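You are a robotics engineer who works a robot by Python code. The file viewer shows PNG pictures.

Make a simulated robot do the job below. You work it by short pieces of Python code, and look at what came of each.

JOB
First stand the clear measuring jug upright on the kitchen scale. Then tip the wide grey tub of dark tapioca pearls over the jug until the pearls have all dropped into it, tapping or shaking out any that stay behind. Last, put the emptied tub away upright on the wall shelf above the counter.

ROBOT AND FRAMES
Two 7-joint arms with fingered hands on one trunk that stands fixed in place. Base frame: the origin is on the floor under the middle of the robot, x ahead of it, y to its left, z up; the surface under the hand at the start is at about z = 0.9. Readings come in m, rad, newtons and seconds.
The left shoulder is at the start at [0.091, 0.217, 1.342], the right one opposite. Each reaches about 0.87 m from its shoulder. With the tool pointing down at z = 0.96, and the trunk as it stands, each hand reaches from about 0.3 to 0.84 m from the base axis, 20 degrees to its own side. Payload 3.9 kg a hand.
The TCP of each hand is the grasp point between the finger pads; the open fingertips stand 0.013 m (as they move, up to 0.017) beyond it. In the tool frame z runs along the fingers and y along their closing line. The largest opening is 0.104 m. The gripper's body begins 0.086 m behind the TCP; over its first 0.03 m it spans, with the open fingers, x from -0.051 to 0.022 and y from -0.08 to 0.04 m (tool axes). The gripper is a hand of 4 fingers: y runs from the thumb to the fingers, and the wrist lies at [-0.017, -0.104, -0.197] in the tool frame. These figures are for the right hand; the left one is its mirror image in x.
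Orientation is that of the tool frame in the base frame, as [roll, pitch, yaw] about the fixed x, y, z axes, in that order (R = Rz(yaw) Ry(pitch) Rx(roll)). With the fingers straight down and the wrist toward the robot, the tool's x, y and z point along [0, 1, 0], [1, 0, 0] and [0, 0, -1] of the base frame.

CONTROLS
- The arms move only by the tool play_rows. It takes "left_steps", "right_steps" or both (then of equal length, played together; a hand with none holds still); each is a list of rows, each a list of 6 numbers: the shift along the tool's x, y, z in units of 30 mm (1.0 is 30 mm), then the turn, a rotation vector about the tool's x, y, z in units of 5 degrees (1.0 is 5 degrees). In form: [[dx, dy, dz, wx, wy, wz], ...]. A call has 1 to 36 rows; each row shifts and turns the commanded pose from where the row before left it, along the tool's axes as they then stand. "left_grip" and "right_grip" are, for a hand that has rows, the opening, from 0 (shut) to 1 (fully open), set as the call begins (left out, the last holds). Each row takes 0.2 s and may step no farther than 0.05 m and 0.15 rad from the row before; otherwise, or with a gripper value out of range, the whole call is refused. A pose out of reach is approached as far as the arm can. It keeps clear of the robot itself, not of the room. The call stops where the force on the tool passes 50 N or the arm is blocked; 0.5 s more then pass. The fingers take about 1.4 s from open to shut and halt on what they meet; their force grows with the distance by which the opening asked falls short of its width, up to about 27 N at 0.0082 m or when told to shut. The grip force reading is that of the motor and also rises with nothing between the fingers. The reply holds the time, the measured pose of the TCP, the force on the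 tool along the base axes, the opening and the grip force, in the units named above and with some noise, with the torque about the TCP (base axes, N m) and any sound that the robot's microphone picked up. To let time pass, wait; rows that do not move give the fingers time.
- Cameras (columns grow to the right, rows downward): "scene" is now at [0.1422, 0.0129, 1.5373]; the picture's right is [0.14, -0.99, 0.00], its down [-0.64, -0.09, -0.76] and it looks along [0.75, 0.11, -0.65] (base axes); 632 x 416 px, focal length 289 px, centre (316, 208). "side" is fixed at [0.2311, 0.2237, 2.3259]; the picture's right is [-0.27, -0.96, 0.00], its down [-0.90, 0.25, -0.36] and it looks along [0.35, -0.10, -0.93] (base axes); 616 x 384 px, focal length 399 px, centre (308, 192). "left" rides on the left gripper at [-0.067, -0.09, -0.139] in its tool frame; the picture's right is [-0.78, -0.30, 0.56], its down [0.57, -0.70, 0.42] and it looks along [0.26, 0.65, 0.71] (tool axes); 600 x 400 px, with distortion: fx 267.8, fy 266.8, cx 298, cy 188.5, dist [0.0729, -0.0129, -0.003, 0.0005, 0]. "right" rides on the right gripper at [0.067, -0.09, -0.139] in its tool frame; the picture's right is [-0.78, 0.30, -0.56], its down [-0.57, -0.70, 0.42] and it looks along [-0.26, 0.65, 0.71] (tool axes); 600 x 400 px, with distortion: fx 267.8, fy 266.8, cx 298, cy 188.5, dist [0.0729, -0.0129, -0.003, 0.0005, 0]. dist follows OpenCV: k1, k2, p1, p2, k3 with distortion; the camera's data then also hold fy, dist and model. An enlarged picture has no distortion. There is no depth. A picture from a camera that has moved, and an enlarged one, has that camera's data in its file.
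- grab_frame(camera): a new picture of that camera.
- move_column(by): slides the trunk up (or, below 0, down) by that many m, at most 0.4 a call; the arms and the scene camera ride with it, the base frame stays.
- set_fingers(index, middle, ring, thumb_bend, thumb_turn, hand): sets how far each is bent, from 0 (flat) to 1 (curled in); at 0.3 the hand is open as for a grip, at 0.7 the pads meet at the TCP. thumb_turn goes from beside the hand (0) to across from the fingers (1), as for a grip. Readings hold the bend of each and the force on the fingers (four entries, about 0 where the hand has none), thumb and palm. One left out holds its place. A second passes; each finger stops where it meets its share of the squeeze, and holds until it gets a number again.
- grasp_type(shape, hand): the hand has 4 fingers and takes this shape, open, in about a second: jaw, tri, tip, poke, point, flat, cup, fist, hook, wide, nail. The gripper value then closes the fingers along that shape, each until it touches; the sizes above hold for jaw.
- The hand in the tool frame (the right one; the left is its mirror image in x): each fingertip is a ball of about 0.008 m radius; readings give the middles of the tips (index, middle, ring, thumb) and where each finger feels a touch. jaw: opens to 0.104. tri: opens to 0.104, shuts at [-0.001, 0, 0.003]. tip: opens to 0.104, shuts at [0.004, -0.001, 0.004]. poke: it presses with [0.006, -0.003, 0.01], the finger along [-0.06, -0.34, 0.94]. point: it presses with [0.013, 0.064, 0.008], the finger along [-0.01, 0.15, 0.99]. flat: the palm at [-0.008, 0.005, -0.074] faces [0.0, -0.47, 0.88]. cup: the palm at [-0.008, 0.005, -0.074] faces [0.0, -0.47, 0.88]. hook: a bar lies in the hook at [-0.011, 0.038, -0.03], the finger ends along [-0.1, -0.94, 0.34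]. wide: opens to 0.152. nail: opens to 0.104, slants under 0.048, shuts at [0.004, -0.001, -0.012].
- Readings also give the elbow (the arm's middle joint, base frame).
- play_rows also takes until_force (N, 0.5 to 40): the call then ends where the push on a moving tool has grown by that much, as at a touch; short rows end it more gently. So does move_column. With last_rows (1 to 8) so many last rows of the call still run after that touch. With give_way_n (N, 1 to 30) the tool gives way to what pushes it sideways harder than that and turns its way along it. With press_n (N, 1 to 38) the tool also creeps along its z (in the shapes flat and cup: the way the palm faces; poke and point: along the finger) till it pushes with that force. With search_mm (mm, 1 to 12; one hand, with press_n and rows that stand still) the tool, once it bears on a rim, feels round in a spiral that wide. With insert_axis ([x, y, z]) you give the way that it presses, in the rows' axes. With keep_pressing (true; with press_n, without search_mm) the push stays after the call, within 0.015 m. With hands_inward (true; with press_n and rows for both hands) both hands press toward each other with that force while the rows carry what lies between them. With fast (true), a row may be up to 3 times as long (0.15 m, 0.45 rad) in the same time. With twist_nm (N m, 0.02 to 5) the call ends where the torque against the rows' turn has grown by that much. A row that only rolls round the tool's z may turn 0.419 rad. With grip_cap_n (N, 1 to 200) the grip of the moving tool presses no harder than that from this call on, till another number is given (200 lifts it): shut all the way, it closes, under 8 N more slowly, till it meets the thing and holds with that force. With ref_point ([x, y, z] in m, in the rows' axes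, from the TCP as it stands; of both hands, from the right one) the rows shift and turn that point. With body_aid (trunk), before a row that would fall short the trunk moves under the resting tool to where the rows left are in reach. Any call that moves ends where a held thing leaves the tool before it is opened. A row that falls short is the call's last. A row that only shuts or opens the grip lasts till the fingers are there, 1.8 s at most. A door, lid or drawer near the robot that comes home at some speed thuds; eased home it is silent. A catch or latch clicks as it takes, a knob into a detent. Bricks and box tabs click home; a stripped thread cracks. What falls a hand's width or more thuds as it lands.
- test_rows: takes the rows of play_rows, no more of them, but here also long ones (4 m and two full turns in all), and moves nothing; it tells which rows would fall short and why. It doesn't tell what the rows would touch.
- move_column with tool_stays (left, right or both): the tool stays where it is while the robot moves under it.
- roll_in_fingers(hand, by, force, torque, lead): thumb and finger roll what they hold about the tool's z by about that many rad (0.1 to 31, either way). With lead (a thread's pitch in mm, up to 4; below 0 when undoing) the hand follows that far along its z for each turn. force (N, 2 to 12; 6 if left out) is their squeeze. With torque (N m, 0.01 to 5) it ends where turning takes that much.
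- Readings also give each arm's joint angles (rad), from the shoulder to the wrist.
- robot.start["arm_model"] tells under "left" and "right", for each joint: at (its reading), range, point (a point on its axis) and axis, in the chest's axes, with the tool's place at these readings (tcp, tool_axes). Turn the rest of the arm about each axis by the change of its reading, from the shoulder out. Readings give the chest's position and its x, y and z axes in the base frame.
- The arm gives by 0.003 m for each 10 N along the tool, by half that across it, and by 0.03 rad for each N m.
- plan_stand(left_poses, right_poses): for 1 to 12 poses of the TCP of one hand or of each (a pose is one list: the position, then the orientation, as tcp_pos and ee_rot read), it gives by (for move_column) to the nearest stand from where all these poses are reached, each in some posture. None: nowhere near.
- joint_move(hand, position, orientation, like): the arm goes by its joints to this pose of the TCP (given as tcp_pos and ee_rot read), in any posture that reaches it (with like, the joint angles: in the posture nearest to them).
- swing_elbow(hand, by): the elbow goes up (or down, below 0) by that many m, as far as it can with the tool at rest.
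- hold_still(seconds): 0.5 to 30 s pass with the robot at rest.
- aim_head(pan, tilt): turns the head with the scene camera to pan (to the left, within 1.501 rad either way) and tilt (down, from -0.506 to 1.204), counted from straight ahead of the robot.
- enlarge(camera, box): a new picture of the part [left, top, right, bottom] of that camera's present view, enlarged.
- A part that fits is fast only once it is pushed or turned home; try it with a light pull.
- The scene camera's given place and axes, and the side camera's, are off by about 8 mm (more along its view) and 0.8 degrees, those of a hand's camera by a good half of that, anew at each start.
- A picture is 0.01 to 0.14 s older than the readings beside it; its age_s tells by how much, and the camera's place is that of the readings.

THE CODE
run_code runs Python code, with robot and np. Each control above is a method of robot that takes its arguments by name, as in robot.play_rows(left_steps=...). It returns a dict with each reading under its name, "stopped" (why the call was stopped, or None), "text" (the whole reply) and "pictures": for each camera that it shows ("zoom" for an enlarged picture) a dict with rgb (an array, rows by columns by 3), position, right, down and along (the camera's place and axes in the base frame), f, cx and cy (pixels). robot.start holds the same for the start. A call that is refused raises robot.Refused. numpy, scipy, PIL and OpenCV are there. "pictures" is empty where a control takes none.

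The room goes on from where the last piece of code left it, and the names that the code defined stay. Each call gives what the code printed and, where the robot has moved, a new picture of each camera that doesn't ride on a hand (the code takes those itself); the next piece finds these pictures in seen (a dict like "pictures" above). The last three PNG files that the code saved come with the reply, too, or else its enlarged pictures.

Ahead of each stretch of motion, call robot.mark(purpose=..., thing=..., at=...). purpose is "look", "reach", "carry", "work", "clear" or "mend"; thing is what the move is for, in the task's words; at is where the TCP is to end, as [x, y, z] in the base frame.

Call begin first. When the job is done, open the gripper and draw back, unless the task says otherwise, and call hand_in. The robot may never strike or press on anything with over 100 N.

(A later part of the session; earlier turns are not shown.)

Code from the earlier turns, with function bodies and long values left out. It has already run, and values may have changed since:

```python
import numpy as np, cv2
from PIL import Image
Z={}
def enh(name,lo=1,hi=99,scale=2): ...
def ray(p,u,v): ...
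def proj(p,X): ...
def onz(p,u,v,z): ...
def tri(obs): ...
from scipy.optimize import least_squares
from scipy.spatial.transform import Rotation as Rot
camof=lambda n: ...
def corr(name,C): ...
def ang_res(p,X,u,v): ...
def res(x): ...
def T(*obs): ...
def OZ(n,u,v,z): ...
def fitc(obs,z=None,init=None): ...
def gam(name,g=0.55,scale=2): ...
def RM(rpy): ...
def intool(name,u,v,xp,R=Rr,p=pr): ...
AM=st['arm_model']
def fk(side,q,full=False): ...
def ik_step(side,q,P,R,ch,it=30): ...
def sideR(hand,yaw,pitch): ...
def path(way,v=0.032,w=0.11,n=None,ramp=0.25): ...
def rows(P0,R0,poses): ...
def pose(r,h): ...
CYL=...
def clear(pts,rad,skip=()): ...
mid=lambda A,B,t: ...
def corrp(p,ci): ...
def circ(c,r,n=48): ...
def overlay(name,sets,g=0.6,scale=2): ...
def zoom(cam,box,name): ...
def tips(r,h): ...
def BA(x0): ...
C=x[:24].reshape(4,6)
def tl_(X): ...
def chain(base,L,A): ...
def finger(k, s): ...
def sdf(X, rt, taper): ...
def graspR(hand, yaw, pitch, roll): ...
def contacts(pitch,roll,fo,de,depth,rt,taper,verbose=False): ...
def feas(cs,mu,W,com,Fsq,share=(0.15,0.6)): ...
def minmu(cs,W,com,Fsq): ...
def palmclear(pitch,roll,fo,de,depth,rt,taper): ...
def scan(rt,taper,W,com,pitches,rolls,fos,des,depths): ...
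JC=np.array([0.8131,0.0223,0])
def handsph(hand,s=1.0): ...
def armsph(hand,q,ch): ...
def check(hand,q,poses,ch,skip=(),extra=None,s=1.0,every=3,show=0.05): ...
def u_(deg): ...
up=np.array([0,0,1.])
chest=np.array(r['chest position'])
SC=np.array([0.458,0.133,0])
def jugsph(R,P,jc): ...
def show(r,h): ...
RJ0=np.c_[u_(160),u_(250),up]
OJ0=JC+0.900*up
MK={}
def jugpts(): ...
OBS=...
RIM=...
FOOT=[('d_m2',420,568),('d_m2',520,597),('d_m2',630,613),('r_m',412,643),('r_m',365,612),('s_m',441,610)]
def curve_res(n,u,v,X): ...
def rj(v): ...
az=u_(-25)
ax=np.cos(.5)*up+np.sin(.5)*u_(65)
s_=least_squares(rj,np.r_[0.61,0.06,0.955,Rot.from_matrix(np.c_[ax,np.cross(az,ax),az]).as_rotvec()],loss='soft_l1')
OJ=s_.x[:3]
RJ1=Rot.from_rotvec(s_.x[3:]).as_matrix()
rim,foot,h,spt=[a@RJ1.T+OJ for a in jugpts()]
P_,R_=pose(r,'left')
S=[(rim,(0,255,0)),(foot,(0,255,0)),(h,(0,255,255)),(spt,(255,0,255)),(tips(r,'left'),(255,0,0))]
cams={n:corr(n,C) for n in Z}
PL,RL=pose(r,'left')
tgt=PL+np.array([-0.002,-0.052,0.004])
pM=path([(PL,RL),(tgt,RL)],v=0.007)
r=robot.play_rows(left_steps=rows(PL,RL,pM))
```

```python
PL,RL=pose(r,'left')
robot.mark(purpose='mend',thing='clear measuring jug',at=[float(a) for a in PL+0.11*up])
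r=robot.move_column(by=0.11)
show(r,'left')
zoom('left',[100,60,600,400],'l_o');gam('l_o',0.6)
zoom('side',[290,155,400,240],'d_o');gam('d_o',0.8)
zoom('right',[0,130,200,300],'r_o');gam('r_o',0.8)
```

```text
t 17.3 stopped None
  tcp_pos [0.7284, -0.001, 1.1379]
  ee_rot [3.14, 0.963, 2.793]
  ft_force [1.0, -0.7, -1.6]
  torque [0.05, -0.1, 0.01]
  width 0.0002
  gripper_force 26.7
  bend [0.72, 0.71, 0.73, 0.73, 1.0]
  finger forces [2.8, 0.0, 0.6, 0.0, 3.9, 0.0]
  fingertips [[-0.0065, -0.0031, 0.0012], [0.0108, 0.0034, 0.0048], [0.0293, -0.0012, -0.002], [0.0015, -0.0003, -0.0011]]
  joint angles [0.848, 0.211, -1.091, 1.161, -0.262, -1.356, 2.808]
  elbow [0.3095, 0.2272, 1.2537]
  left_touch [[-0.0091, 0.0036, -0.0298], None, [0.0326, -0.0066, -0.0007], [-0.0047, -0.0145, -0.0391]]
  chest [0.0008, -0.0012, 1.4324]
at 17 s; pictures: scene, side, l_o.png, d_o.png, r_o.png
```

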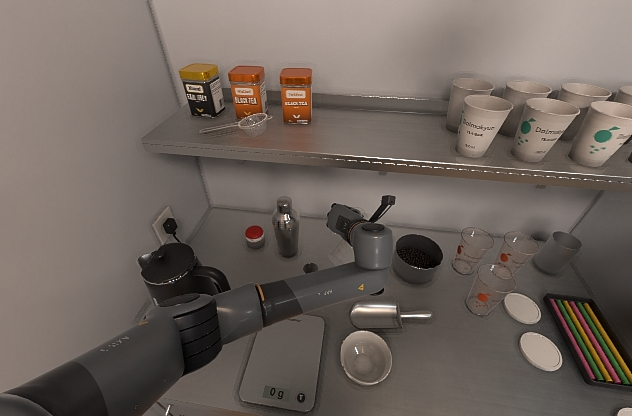

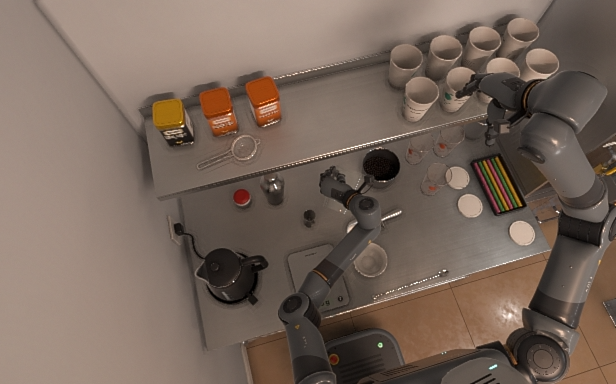

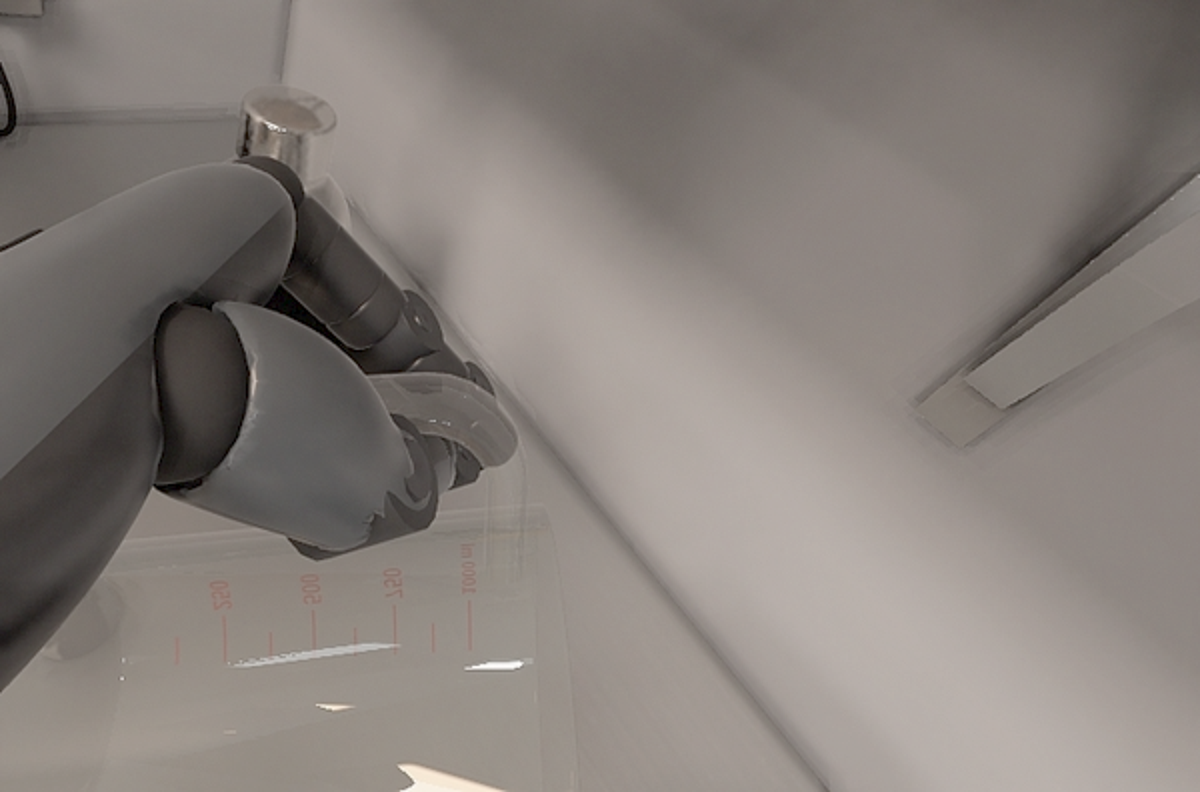

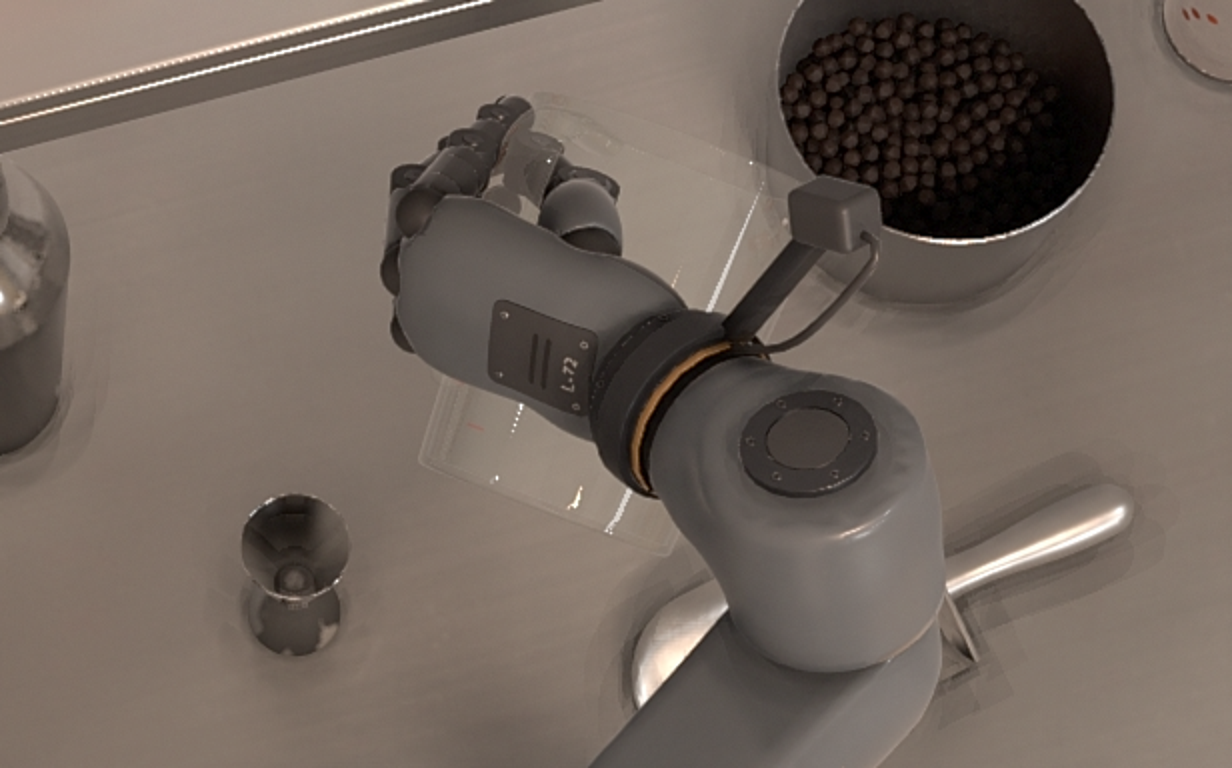

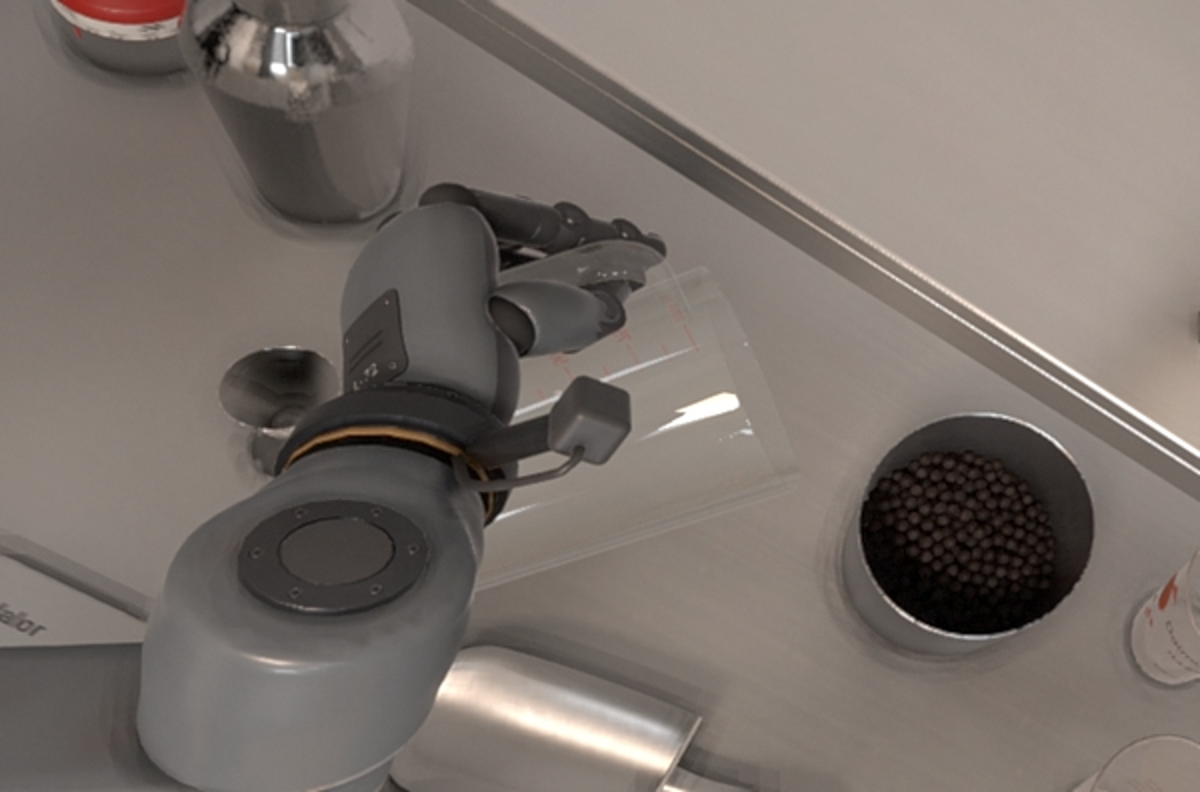

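```python
def fitjug(OBS,RIM,FOOT,O0,R0):
    global cams
    cams={n:corr(n,C) for n in Z}
    def rj(v):
        R=Rot.from_rotvec(v[3:]).as_matrix()@R0;o=v[:3];out=[]
        for n,u,w,k in OBS:
            X=R@MK[k]+o;out+=list(ang_res(cams[n],X,u,w)*np.linalg.norm(X-cams[n]['position'])/0.001)
        out+=[curve_res(n,u,w,circ((0,0,0.1443),0.059,360)@R.T+o) for n,u,w in RIM]
        out+=[curve_res(n,u,w,circ((0,0,0.002),0.0495,360)@R.T+o) for n,u,w in FOOT]
        return out
    s_=least_squares(rj,np.r_[O0,0,0,0],loss='soft_l1');print('res',s_.fun.round(1))
    return s_.x[:3],Rot.from_rotvec(s_.x[3:]).as_matrix()@R0
def marks(n,l):
    ks=['1000a','1000b','750a','750b','500a','500b','250a','250b'];return [(n,u,v,k) for (u,v),k in zip(l,ks)]
OJ2,RJ2=fitjug(marks('l_o',[(470,600),(470,650),(395,605),(394,654),(314,610),(313,658),(225,616),(225,663)])+[('r_o',682,318,'1000a'),('r_o',698,348,'1000b'),('r_o',797,484,'sp')],
  [('r_o',705,268),('r_o',748,342),('d_o',540,93),('d_o',660,122)],[('d_o',420,460),('d_o',540,513),('d_o',667,555)],OJ+[0.01,-0.04,0.1],RJ1)
def report(O,R,r):
    rim,foot,h,spt=[a@R.T+O for a in jugpts()]
    print('foot centre',O,'axis',R[:,2],'tilt %.1f'%np.degrees(np.arccos(R[2,2])),'axis yaw %.1f'%np.degrees(np.arctan2(R[1,2],R[0,2])),'handle dir',R[:,0])
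    print('lowest foot',foot[foot[:,2].argmin()])
    P_,R_=pose(r,'left');print('handle in tool\n',(h[:10]+h[10:])/2@R_-P_@R_);print('jug axes in tool\n',R_.T@R)
    print('touches in jug frame',[None if t is None else R.T@(R_@np.array(t)+P_-O) for t in r.get('left_touch',[])])
    print('tips in jug frame\n',(tips(r,'left')-O)@R)
    return [(rim,(0,255,0)),(foot,(0,255,0)),(h,(0,255,255)),(spt,(255,0,255)),(tips(r,'left'),(255,0,0))]
S=report(OJ2,RJ2,r)
overlay('r_o',S,0.8);overlay('d_o',S,0.8)
print('scoop corner now',OZ('d_n',903,412,0.9382),OZ('d_n',975,570,0.9262))
```

```text
res [ -0.3   0.    0.3   0.3   0.1  -0.1   0.3   0.1  -0.5  -0.1   0.3   0.   -1.   -0.2  -1.5  -0.3   2.1   1.6   1.6   0.3  -0.5 -10.   -0.5  -0.5
  -1.   -3.2   0.1   1.1   0.4]
foot centre [0.6159 0.016  1.0477] axis [ 0.7416 -0.5754  0.3448] tilt 69.8 axis yaw -37.8 handle dir [0.0653 0.5734 0.8166]
lowest foot [0.6329 0.0034 1.0017]
handle in tool
 [[-0.0066 -0.0281 -0.0012]
 [-0.0125 -0.0225 -0.0069]
 [-0.0184 -0.0169 -0.0127]
 [-0.0206 -0.0093 -0.0217]
 [-0.0137 -0.0027 -0.0316]
 [ 0.0014  0.0028 -0.0417]
 [ 0.0179  0.008  -0.0519]
 [ 0.034   0.0135 -0.0623]
 [ 0.0462  0.0175 -0.0701]
 [ 0.0581  0.0219 -0.0781]]
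jug axes in tool
 [[-0.5936 -0.1354 -0.7933]
 [ 0.5622 -0.7751 -0.2883]
 [-0.5759 -0.6171  0.5362]]
touches in jug frame [array([ 0.0958, -0.0066,  0.1145]), None, array([ 0.0486, -0.0223,  0.1   ]), array([0.0884, 0.0126, 0.1113])]
tips in jug frame
 [[ 0.0726 -0.0208  0.131 ]
 [ 0.064  -0.0304  0.1173]
 [ 0.0543 -0.0252  0.1003]
 [ 0.0708 -0.0227  0.1226]]
scoop corner now [ 0.6124 -0.1449  0.9382] [ 0.5442 -0.1537  0.9262]
at 17 s; pictures: r_o.png, d_o.png
```

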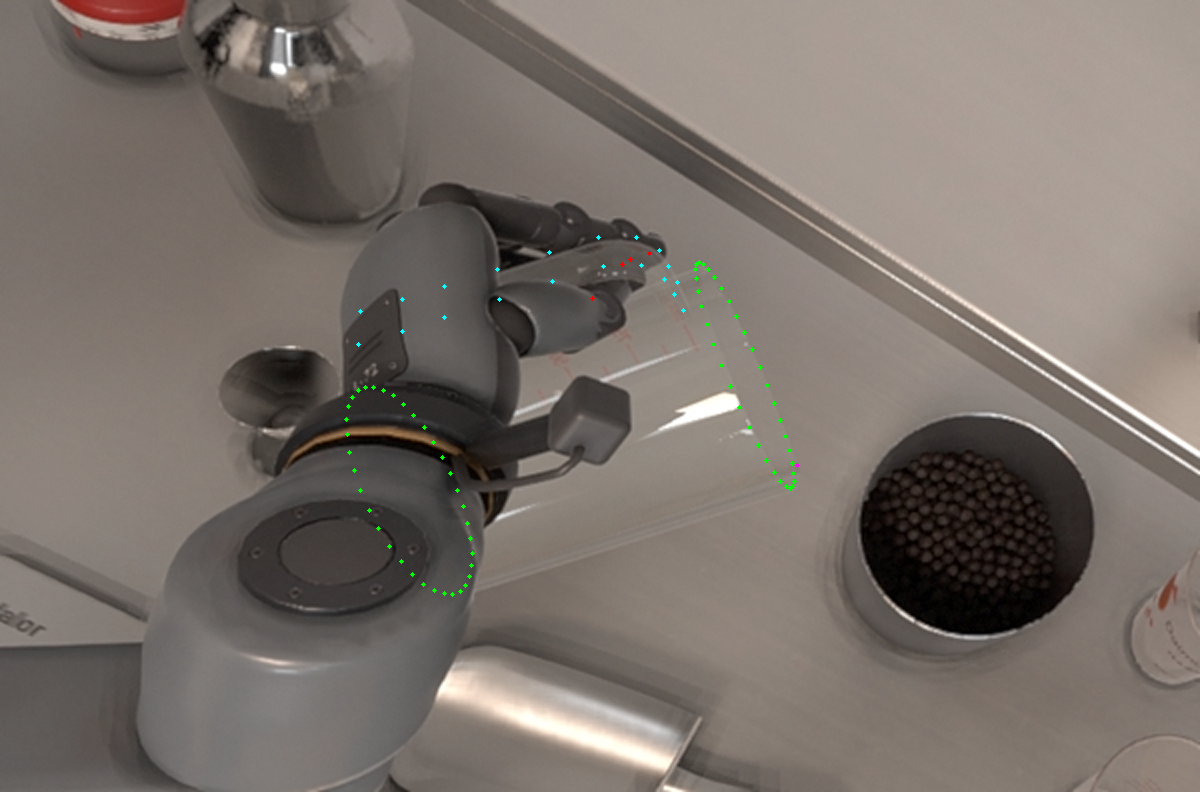

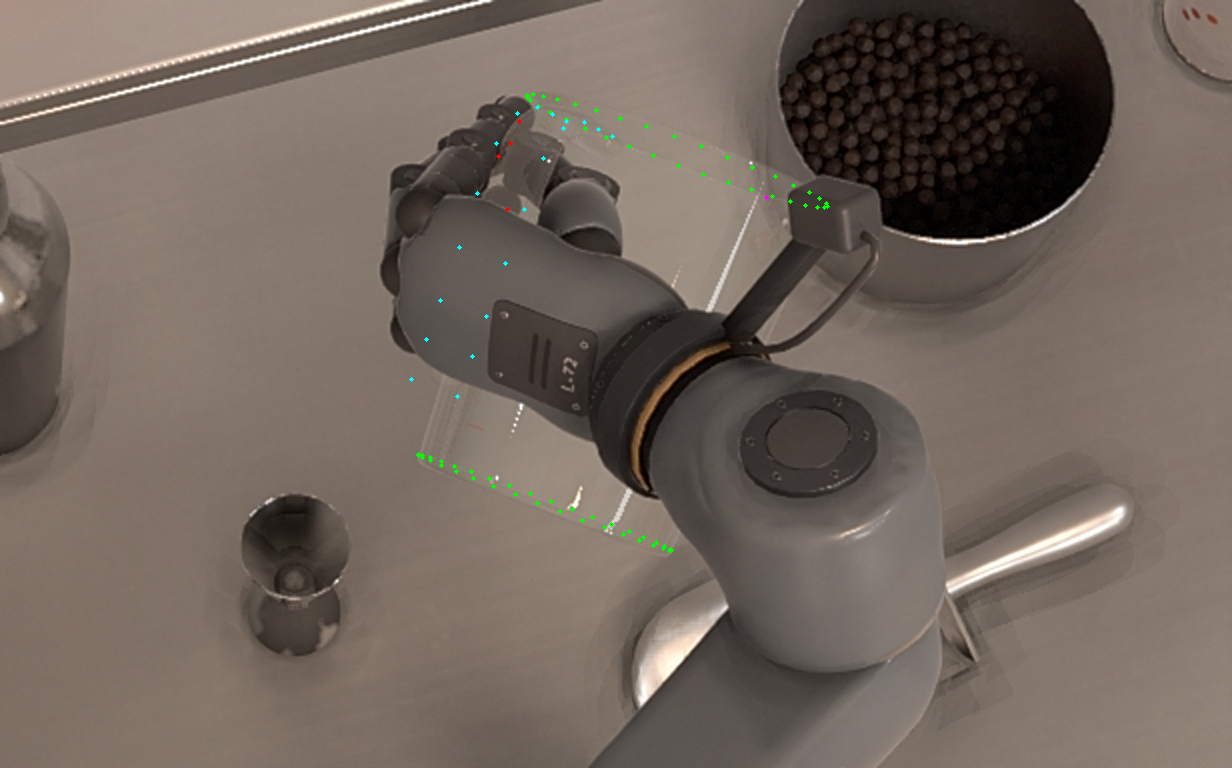

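```python
PL,RL=pose(r,'left');chest=np.array(r['chest position']);q0=np.array(r['left_joint angles'])
RtJ=RL.T@RJ2;OtJ=RL.T@(OJ2-PL)       # jug in tool frame (hanging now)
def hand_for(jyaw,tilt,centre,RtJ=RtJ,OtJ=OtJ,zs=0.918):
    # jug tipped by tilt toward its spout-side, pivot on the surface; jyaw = direction it leans to
    a=RJ2[:,2];lean=a-a[2]*up;lean/=np.linalg.norm(lean);axr=np.cross(up,lean)
    Rup=Rot.from_rotvec(-axr*np.arccos(a[2])).as_matrix()@RJ2
    Rz=Rot.from_euler('z',np.radians(jyaw)-np.arctan2(lean[1],lean[0])).as_matrix()
    Rt=Rot.from_rotvec(np.cross(up,u_(jyaw))*np.radians(tilt)).as_matrix()
    piv=centre+0.049*u_(jyaw)+zs*up
    Rj=Rt@Rz@Rup;Oj=piv-Rt@(0.049*u_(jyaw))
    R=Rj@RtJ.T;return Oj-R@OtJ,R,Oj,Rj
rng=np.random.default_rng(0)
def allik(side,P,R,ch,n=40):
    rg=np.array(AM[side]['range']);out=[]
    for i in range(n):
        q,e=ik_step(side,rg[:,0]+rng.random(7)*(rg[:,1]-rg[:,0]),P,R,ch,it=40)
        if e<5e-4:out.append(q)
    return out
for jy in(-45,-65,-85):
  for tilt in(40,25,10):
    P,R,_,_=hand_for(jy,tilt,SC)
    pc=path([(PL,RL),(np.array([0.56,0.04,1.15]),mid(RL,R,0.5)),(P+0.02*up,R),(P,R)])
    print('=== lean yaw',jy,'tilt',tilt,'TCP',P,'tool z',R[:,2],'y',R[:,1])
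    q=q0;es=[]
    for a,b in pc:q,e=ik_step('left',q,a,b,chest);es.append(e)
    A,pts=armsph('left',q,chest);print('  q',q.round(2),'maxerr %.3f'%max(es),'elb',pts[3].round(2),'wr',pts[5].round(2))
    print('  ',robot.test_rows(left_steps=rows(PL,RL,pc))['text'].split('\n')[0])
```

```text
=== lean yaw -45 tilt 40 TCP [0.5345 0.1349 1.0771] tool z [ 0.8588 -0.5011 -0.1069] y [ 0.4839  0.8618 -0.1522]
  q [-0.3   0.26 -0.47  1.69 -1.57 -0.52  3.  ] maxerr 0.128 elb [0.   0.28 1.16] wr [0.31 0.15 1.1 ]
   left hand would fall short: row 10, 11, 12 (row 10: joint 7 at its end (1 is at the shoulder); short by 0.004 m and 0.017 rad; another posture of the arm reaches the last pose; with body_aid the robot looks for a place from which the rows are in reach)
=== lean yaw -45 tilt 25 TCP [0.5053 0.1641 1.0727] tool z [ 0.8552 -0.4975  0.1456] y [ 0.5182  0.8275 -0.2162]
  q [-0.12  0.74 -0.81  1.63 -1.57 -0.92  3.  ] maxerr 0.333 elb [0.06 0.4  1.2 ] wr [0.28 0.19 1.05]
   left hand would fall short: row 10, 11, 12, 13, 14, 15 (row 10: the arm would meet the robot's body; short by 0.038 m and 0.105 rad; another posture of the arm reaches the last pose; with body_aid the robot looks for a place from which the rows are in reach)
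=== lean yaw -45 tilt 10 TCP [0.4779 0.1915 1.0577] tool z [ 0.8055 -0.4478  0.3882] y [ 0.563   0.7827 -0.2654]
  q [ 0.05  0.89 -1.11  1.48 -1.57 -1.27  3.  ] maxerr 0.474 elb [0.1  0.43 1.23] wr [0.26 0.23 1.  ]
   left hand would fall short: row 8, 9, 10, 11, 12, 13, 14, 15, 16 (row 8: joint 7 at its end (1 is at the shoulder); short by 0.011 m and 0.035 rad; another posture of the arm reaches the last pose; with body_aid the robot looks for a place from which the rows are in reach)
=== lean yaw -65 tilt 40 TCP [0.5306 0.1086 1.0771] tool z [ 0.6356 -0.7646 -0.1069] y [ 0.7495  0.6443 -0.1522]
  q [-0.4  -0.07 -0.19  1.68 -1.29  0.17  2.77] maxerr 0.000 elb [-0.01  0.19  1.15] wr [0.32 0.19 1.1 ]
   every row is in reach
=== lean yaw -65 tilt 25 TCP [0.5131 0.1461 1.0727] tool z [ 0.6335 -0.76    0.1456] y [ 0.77    0.6004 -0.2162]
  q [-0.4   0.22 -0.38  1.83  0.42  0.17  1.5 ] maxerr 0.000 elb [-0.02  0.27  1.16] wr [0.31 0.23 1.05]
   left hand would fall short: row 10 (row 10: the arm would meet the robot's body; short by 0.016 m and 0.052 rad; another posture of the arm reaches the last pose; with body_aid the robot looks for a place from which the rows are in reach)
=== lean yaw -65 tilt 10 TCP [0.4967 0.1812 1.0577] tool z [ 0.6038 -0.6963  0.3882] y [ 0.7967  0.5429 -0.2654]
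  q [ 0.46  1.08 -1.55  1.44 -1.49 -1.29  3.  ] maxerr 0.589 elb [0.18 0.45 1.29] wr [0.3  0.3  1.02]
   left hand would fall short: row 9, 10, 11, 12, 13, 14, 15, 16 (row 9: the arm would meet the robot's body; short by 0.005 m and 0.017 rad; another posture of the arm reaches the last pose; with body_aid the robot looks for a place from which the rows are in reach)
=== lean yaw -85 tilt 40 TCP [0.5179 0.0853 1.0771] tool z [ 0.3358 -0.9359 -0.1069] y [ 0.9246  0.3491 -0.1522]
  q [-0.23  0.4  -0.42  1.66 -0.87  0.22  2.73] maxerr 0.000 elb [0.03 0.32 1.16] wr [0.35 0.23 1.1 ]
   every row is in reach
=== lean yaw -85 tilt 25 TCP [0.5142 0.1265 1.0727] tool z [ 0.3353 -0.9308  0.1456] y [ 0.9289  0.3008 -0.2162]
  q [-0.26  0.25 -0.25  1.5  -0.74  0.55  2.69] maxerr 0.000 elb [0.02 0.28 1.15] wr [0.35 0.27 1.05]
   every row is in reach
=== lean yaw -85 tilt 10 TCP [0.5109 0.1651 1.0577] tool z [ 0.3292 -0.8608  0.3882] y [ 0.9344  0.2377 -0.2654]
  q [-0.2   0.16 -0.14  1.28 -0.6   0.84  2.69] maxerr 0.000 elb [0.04 0.26 1.15] wr [0.35 0.3  0.99]
   every row is in reach
at 17 s; pictures: scene, side
```

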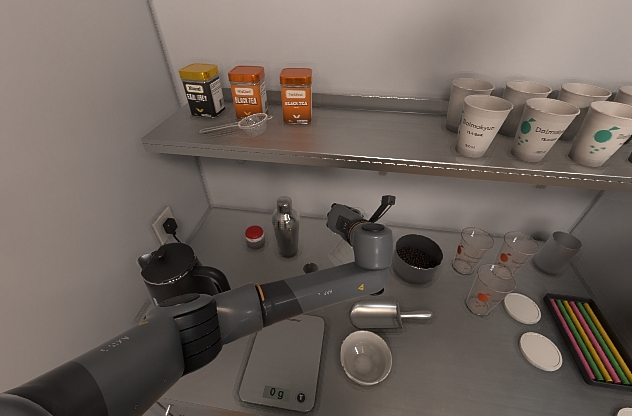

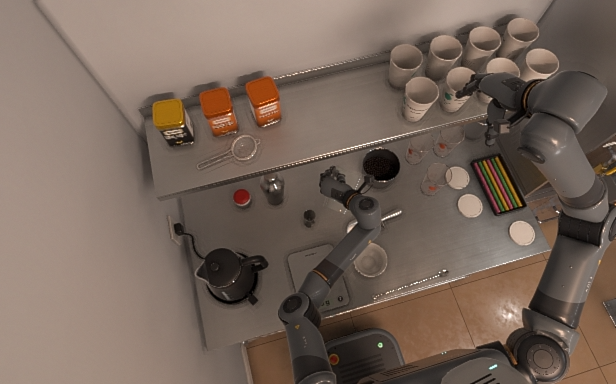

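```python
zoom('side',[185,235,305,320],'d_k');gam('d_k',0.6)
Z['s_0']=robot.start['pictures']['scene'];Z['l_0']=robot.start['pictures']['left']
a=Z['s_0']['rgb'][195:335,110:250];Image.fromarray((255*(a/255.)**0.6).astype(np.uint8)).resize((980,980),Image.BICUBIC).save('k_s.png')
a=Z['l_0']['rgb'][310:400,305:465];Image.fromarray((255*(a/255.)**0.6).astype(np.uint8)).resize((1120,630),Image.BICUBIC).save('k_l.png')
```

```text
at 17 s; pictures: d_k.png, k_s.png, k_l.png
```

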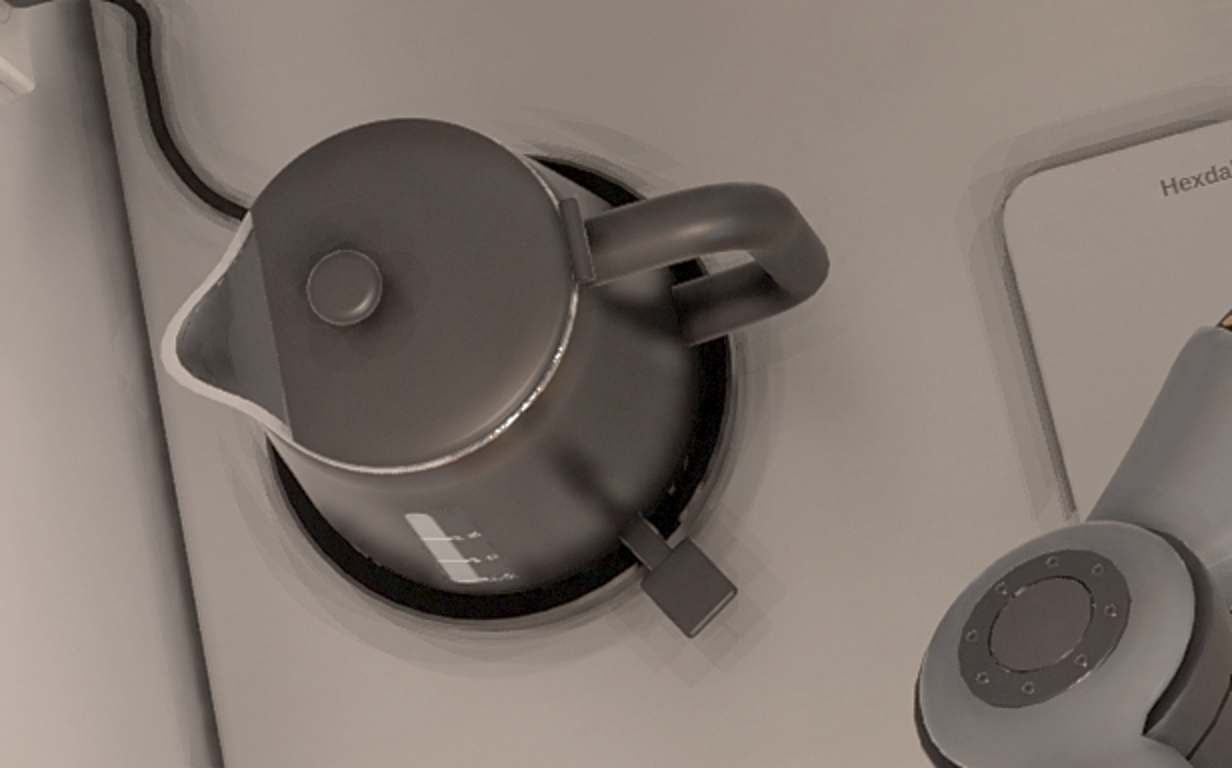

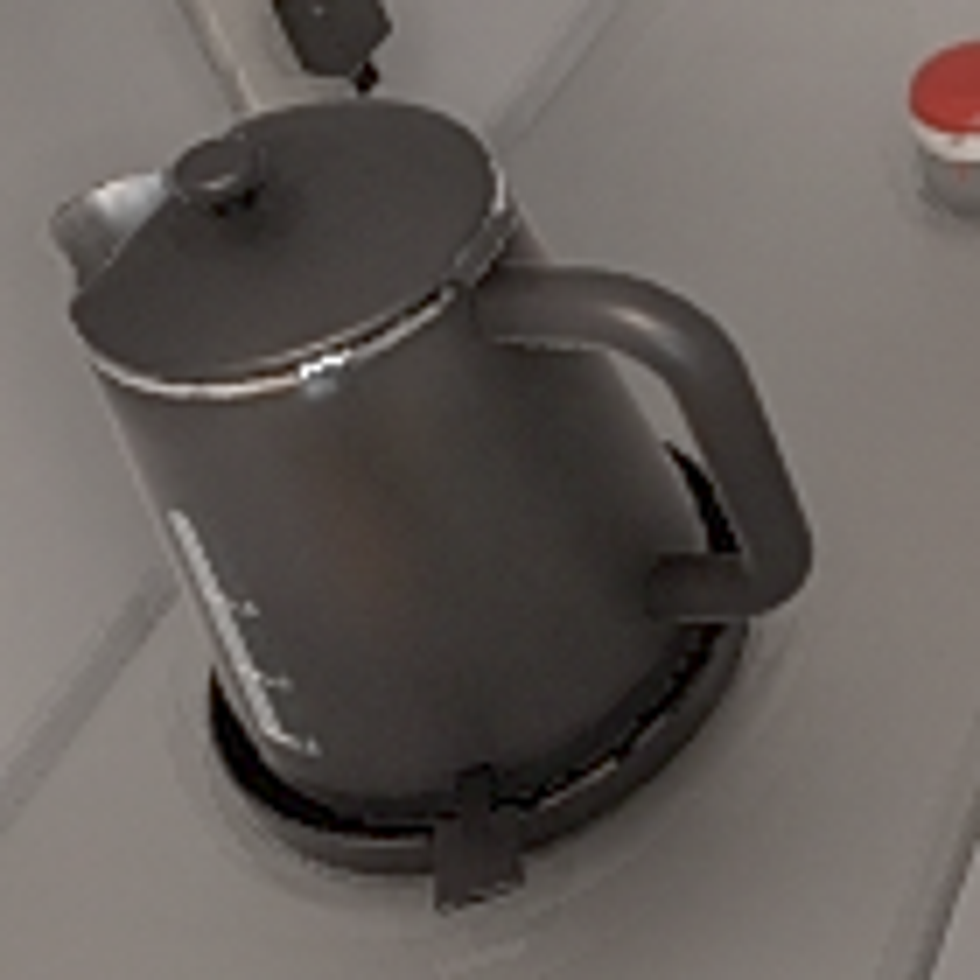

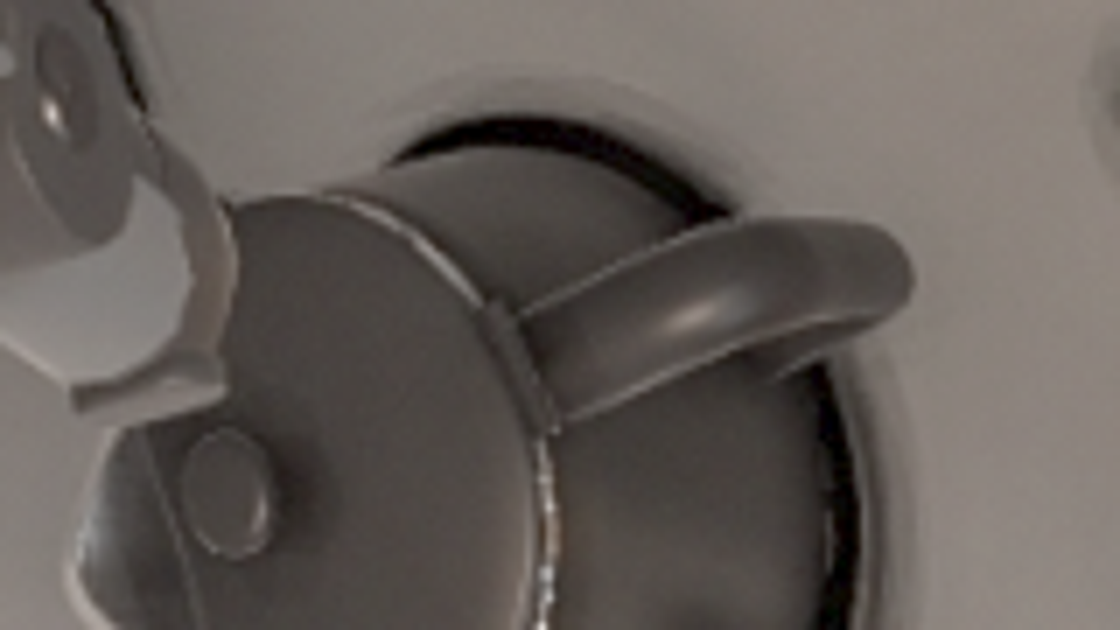

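```python
cams={n:corr(n,C) for n in Z}
def TK(d,s,l=None):
    o=[(cams['d_k'],d[0]/2,d[1]/2),(cams['s_0'],110+s[0]/7-.5,195+s[1]/7-.5)]
    if l:o.append((cams['l_0'],305+l[0]/7-.5,310+l[1]/7-.5))
    return tri(o)
print('lever corners',TK((692,636),(440,912)),TK((737,591),(525,885)))
print('knob',TK((344,286),(215,168),(226,492)))
print('handle top bend',TK((745,215),(680,340),(730,285)),'low bend',TK((803,275),(775,570),(880,275)),'hinge',TK((578,240),(485,255),(520,365)))
print('base',fitc({'d_k':[(266,450),(350,580),(480,620),(620,578),(733,380),(620,185)]},z=0.92))
```

```text
lever corners (array([0.4066, 0.367 , 0.9411]), [0.0002, 0.0002]) (array([0.4188, 0.3468, 0.9392]), [0.0006, 0.0006])
knob (array([0.5224, 0.433 , 1.1394]), [0.0009, 0.0011, 0.001])
handle top bend (array([0.5218, 0.3046, 1.0871]), [0.0022, 0.0008, 0.0029]) low bend (array([0.5189, 0.2943, 0.9789]), [0.001, 0.0021, 0.0018]) hinge (array([0.5224, 0.3576, 1.1143]), [0.0006, 0.0005, 0.0007])
base (array([0.5227, 0.4206, 0.09  ]), np.float64(0.0014547158435203739))
at 17 s; pictures: none, as the robot has not moved
```

```python
CYL.update({'kettle':(0.5225,0.42,0.078,1.14),'kbase':(0.5225,0.42,0.092,0.925),'kettleh':(0.52,0.298,0.016,1.10),'kettleh2':(0.521,0.33,0.018,1.11),'klever':(0.425,0.365,0.025,0.945)})
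for k in('jug','handle'):CYL.pop(k,None)
def jugS(Rt,Ot):
    X=np.r_[circ((0,0,0.006),0.044,12),circ((0,0,0.14),0.056,12),[[-0.068,0,0.14],[0.094,0,0.035]]]
    return np.c_[X@Rt.T+Ot,np.full(len(X),0.005)]
HK=np.array([-0.007,-0.005,-0.033])   # where the handle bears in the hand
def plan_stand_up(jy,tilt,centre,via=None,verbose=True):
    P,R,Oj,Rj=hand_for(jy,tilt,centre)
    pc=path([(PL,RL),(np.array([0.60,0.02,1.15]),mid(RL,R,0.4)),(P+[0.01,-0.015,0.035],mid(RL,R,0.9)),(P+0.012*up,R)])
    hk=Rj.T@(P+R@HK-Oj);arc=[]
    for t in np.linspace(tilt,0,6):
        _,_,O2,R2=hand_for(jy,t,centre);arc.append((O2+R2@hk-R@HK,R))
    return pc,arc
for jy in(-70,-78,-86):
  for tilt in(35,25):
    pc,arc=plan_stand_up(jy,tilt,np.array([0.452,0.128,0]))
    print('=== ',jy,tilt)
    q=check('left',q0,pc,chest,s=2.2,extra=jugS(RtJ,OtJ),every=50)
    q=check('left',q,arc,chest,s=2.2,every=50)
    A,pts=armsph('left',q,chest);print('  forearm end',A[5,:3].round(3))
    print('  ',robot.test_rows(left_steps=rows(PL,RL,pc+arc))['text'].split('\n')[0])
```

```text
===  -70 35
0 [ 0.722 -0.001  1.139] q [ 0.82  0.22 -1.08  1.2  -0.29 -1.36  2.8 ] elb [0.3  0.23 1.25] wr [ 0.53 -0.04  1.24] err 0.0000
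11 [0.517 0.11  1.089] q [-0.41 -0.03 -0.17  1.7  -1.22  0.3   2.8 ] elb [-0.02  0.21  1.16] wr [0.32 0.21 1.09] err 0.0000
{'counter': (0.033, 11), 'scale': (0.015, 11)}
0 [0.517 0.11  1.077] q [-0.4  -0.05 -0.16  1.66 -1.17  0.33  2.72] elb [-0.02  0.2   1.16] wr [0.32 0.21 1.08] err 0.0000
5 [0.487 0.194 1.023] q [-0.42  0.03 -0.03  1.52 -0.93  0.52  2.56] elb [-0.02  0.23  1.16] wr [0.29 0.3  1.03] err 0.0000
{'kettleh': (0.035, 5), 'counter': (0.041, 5), 'scale': (0.047, 5)}
  forearm end [0.27  0.259 0.983]
   every row is in reach
===  -70 25
0 [ 0.723 -0.001  1.139] q [ 0.82  0.22 -1.08  1.2  -0.29 -1.36  2.8 ] elb [0.3  0.23 1.25] wr [ 0.53 -0.04  1.24] err 0.0000
12 [0.508 0.136 1.085] q [-0.41 -0.12 -0.07  1.62 -1.04  0.51  2.69] elb [-0.02  0.18  1.16] wr [0.31 0.24 1.06] err 0.0000
{'bowl': (0.047, 7), 'counter': (0.033, 12), 'scale': (0.015, 12)}
0 [0.508 0.136 1.073] q [-0.4  -0.12 -0.06  1.58 -1.    0.52  2.64] elb [-0.01  0.18  1.16] wr [0.31 0.24 1.05] err 0.0000
5 [0.487 0.193 1.029] q [-0.38 -0.01 -0.    1.44 -0.81  0.64  2.53] elb [-0.01  0.21  1.15] wr [0.29 0.29 1.01] err 0.0000
{'kettleh': (0.035, 5), 'counter': (0.027, 5), 'scale': (0.032, 4)}
  forearm end [0.273 0.249 0.967]
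   every row is in reach
===  -78 35
0 [ 0.723 -0.001  1.139] q [ 0.82  0.22 -1.08  1.2  -0.29 -1.36  2.8 ] elb [0.3  0.23 1.25] wr [ 0.53 -0.04  1.24] err 0.0000
12 [0.514 0.102 1.089] q [-0.34  0.19 -0.27  1.68 -1.04  0.29  2.79] elb [-0.    0.27  1.15] wr [0.33 0.23 1.09] err 0.0000
{'counter': (0.033, 12), 'scale': (0.015, 12)}
0 [0.514 0.102 1.077] q [-0.34  0.17 -0.26  1.65 -1.    0.32  2.73] elb [-0.    0.26  1.15] wr [0.33 0.23 1.08] err 0.0000
5 [0.496 0.188 1.023] q [-0.34  0.23 -0.14  1.47 -0.79  0.54  2.56] elb [-0.    0.28  1.16] wr [0.31 0.32 1.03] err 0.0000
{'kettleh': (0.019, 5), 'kettleh2': (0.04, 5), 'counter': (0.032, 5), 'scale': (0.047, 4)}
  forearm end [0.29  0.283 0.983]
   every row is in reach
===  -78 25
0 [ 0.723 -0.001  1.139] q [ 0.82  0.22 -1.08  1.2  -0.29 -1.36  2.8 ] elb [0.3  0.23 1.25] wr [ 0.53 -0.04  1.24] err 0.0000
12 [0.509 0.128 1.085] q [-0.35  0.06 -0.14  1.58 -0.96  0.53  2.75] elb [-0.    0.23  1.15] wr [0.33 0.26 1.06] err 0.0000
{'bowl': (0.049, 7), 'counter': (0.033, 12), 'scale': (0.015, 12)}
0 [0.509 0.128 1.073] q [-0.34  0.05 -0.13  1.54 -0.93  0.55  2.7 ] elb [-0.    0.23  1.15] wr [0.33 0.26 1.05] err 0.0000
5 [0.496 0.187 1.029] q [-0.31  0.14 -0.08  1.38 -0.75  0.69  2.59] elb [0.01 0.26 1.15] wr [0.31 0.31 1.01] err 0.0000
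{'kettleh': (0.02, 5), 'kettleh2': (0.041, 5), 'counter': (0.015, 5), 'scale': (0.027, 3)}
  forearm end [0.293 0.274 0.964]
   every row is in reach
===  -86 35
0 [ 0.723 -0.001  1.139] q [ 0.82  0.22 -1.08  1.2  -0.29 -1.36  2.8 ] elb [0.3  0.23 1.25] wr [ 0.53 -0.04  1.24] err 0.0000
12 [0.51  0.093 1.089] q [-0.26  0.36 -0.36  1.66 -0.88  0.33  2.77] elb [0.02 0.31 1.16] wr [0.35 0.25 1.09] err 0.0000
{'counter': (0.033, 12), 'scale': (0.015, 12)}
0 [0.51  0.093 1.077] q [-0.26  0.34 -0.36  1.63 -0.85  0.35  2.72] elb [0.02 0.31 1.16] wr [0.35 0.25 1.08] err 0.0000
5 [0.504 0.181 1.023] q [-0.24  0.4  -0.26  1.41 -0.65  0.59  2.56] elb [0.02 0.33 1.17] wr [0.34 0.33 1.03] err 0.0000
{'kettleh': (0.009, 5), 'kettleh2': (0.029, 5), 'counter': (0.029, 5)}
  forearm end [0.313 0.304 0.983]
   every row is in reach
===  -86 25
0 [ 0.723 -0.001  1.139] q [ 0.82  0.22 -1.08  1.2  -0.29 -1.36  2.8 ] elb [0.3  0.23 1.25] wr [ 0.53 -0.04  1.24] err 0.0000
13 [0.508 0.12  1.085] q [-0.27  0.26 -0.26  1.55 -0.78  0.54  2.73] elb [0.01 0.29 1.16] wr [0.35 0.27 1.06] err 0.0000
{'counter': (0.033, 13), 'scale': (0.015, 13)}
0 [0.508 0.12  1.073] q [-0.27  0.25 -0.26  1.51 -0.75  0.56  2.69] elb [0.02 0.29 1.15] wr [0.35 0.27 1.05] err 0.0000
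5 [0.504 0.18  1.029] q [-0.22  0.32 -0.23  1.32 -0.58  0.72  2.58] elb [0.03 0.31 1.16] wr [0.34 0.33 1.01] err 0.0000
{'kettleh': (0.01, 5), 'kettleh2': (0.03, 5), 'klever': (0.034, 5), 'counter': (0.012, 5), 'scale': (0.031, 2)}
  forearm end [0.314 0.295 0.964]
   every row is in reach
at 17 s; pictures: scene, side
```

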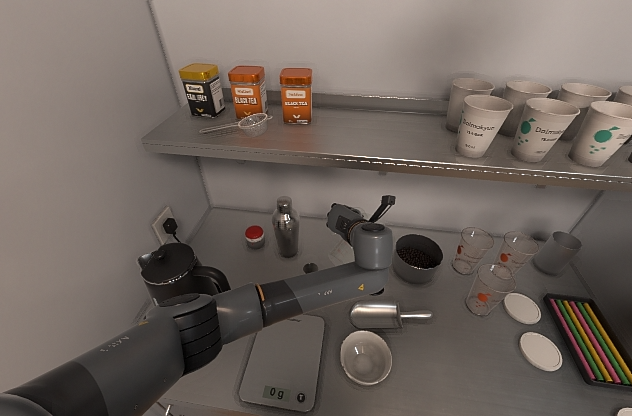

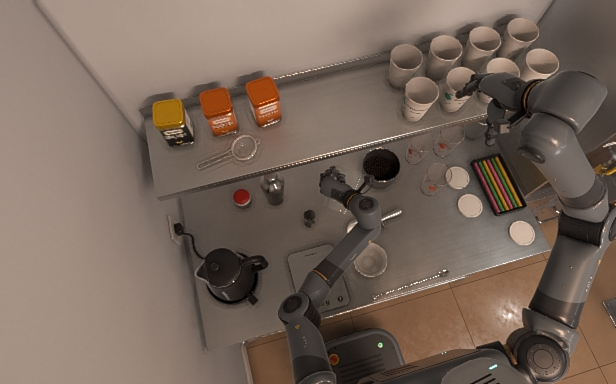

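```python
SC=np.array([0.455,0.130,0])
Pe,Re,Oj,Rj=hand_for(-70,25,SC)
pc=path([(PL,RL),(np.array([0.61,0.02,1.152]),mid(RL,Re,0.38)),(Pe+[0.012,-0.022,0.042],mid(RL,Re,0.88)),(Pe+0.022*up,Re)],v=0.022,w=0.07)
q=check('left',q0,pc,chest,s=2.2,extra=jugS(RtJ,OtJ),every=4)
t=robot.test_rows(left_steps=rows(PL,RL,pc))['text'];print(t)
assert t.startswith('every')
robot.mark(purpose='mend',thing='clear measuring jug',at=[float(a) for a in pc[-1][0]])
r=robot.play_rows(left_steps=rows(PL,RL,pc))
show(r,'left')
zoom('left',[100,60,600,400],'l_p');gam('l_p',0.6)
zoom('side',[260,215,380,320],'d_p');gam('d_p',0.8)
zoom('scene',[190,230,390,416],'s_p');gam('s_p',0.7)
```

```text
0 [ 0.726 -0.001  1.139] q [ 0.83  0.21 -1.08  1.18 -0.28 -1.36  2.8 ] elb [0.31 0.22 1.25] wr [ 0.53 -0.04  1.24] err 0.0000
4 [0.667 0.005 1.149] q [ 0.6   0.33 -1.02  1.52 -0.45 -1.33  2.81] elb [0.26 0.27 1.21] wr [ 0.46 -0.01  1.23] err 0.0000
8 [0.594 0.028 1.151] q [ 0.29  0.51 -0.96  1.81 -0.7  -1.07  2.95] elb [0.17 0.34 1.18] wr [0.38 0.06 1.21] err 0.0000
12 [0.542 0.086 1.13 ] q [-0.28  0.25 -0.46  1.82 -1.16 -0.25  3.  ] elb [0.01 0.28 1.15] wr [0.33 0.16 1.15] err 0.0000
16 [0.514 0.133 1.1  ] q [-0.42 -0.09 -0.1   1.68 -1.09  0.43  2.75] elb [-0.02  0.19  1.16] wr [0.31 0.23 1.08] err 0.0000
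18 [0.511 0.138 1.095] q [-0.41 -0.07 -0.1   1.65 -1.01  0.46  2.7 ] elb [-0.02  0.2   1.16] wr [0.31 0.24 1.07] err 0.0000
{'counter': (0.043, 18), 'scale': (0.025, 18)}
every row is in reach
left fingertips at the last pose, as now bent (base frame): [[0.511, 0.138, 1.102], [0.516, 0.134, 1.085], [0.507, 0.134, 1.067], [0.511, 0.14, 1.094]]
t 21.6 stopped None
  tcp_pos [0.5101, 0.1391, 1.0954]
  ee_rot [-0.989, 1.308, -1.968]
  ft_force [-0.3, -0.2, -0.6]
  torque [0.04, -0.09, -0.03]
  width 0.0002
  gripper_force 27.2
  bend [0.72, 0.71, 0.73, 0.73, 1.0]
  finger forces [2.2, 0.0, 1.4, 0.0, 3.2, 0.2]
  fingertips [[-0.0065, -0.0031, 0.0012], [0.0108, 0.0034, 0.0048], [0.0293, -0.0012, -0.002], [0.0015, -0.0003, -0.0011]]
  joint angles [-0.405, 0.023, -0.182, 1.676, -0.833, 0.377, 2.601]
  elbow [-0.0187, 0.2187, 1.1548]
  left_touch [[-0.0082, 0.0032, -0.0276], None, [0.036, 0.0195, -0.0608], [-0.0051, -0.0151, -0.0393]]
  chest [0.0007, -0.0002, 1.4316]
at 22 s; pictures: scene, side, l_p.png, d_p.png, s_p.png
```

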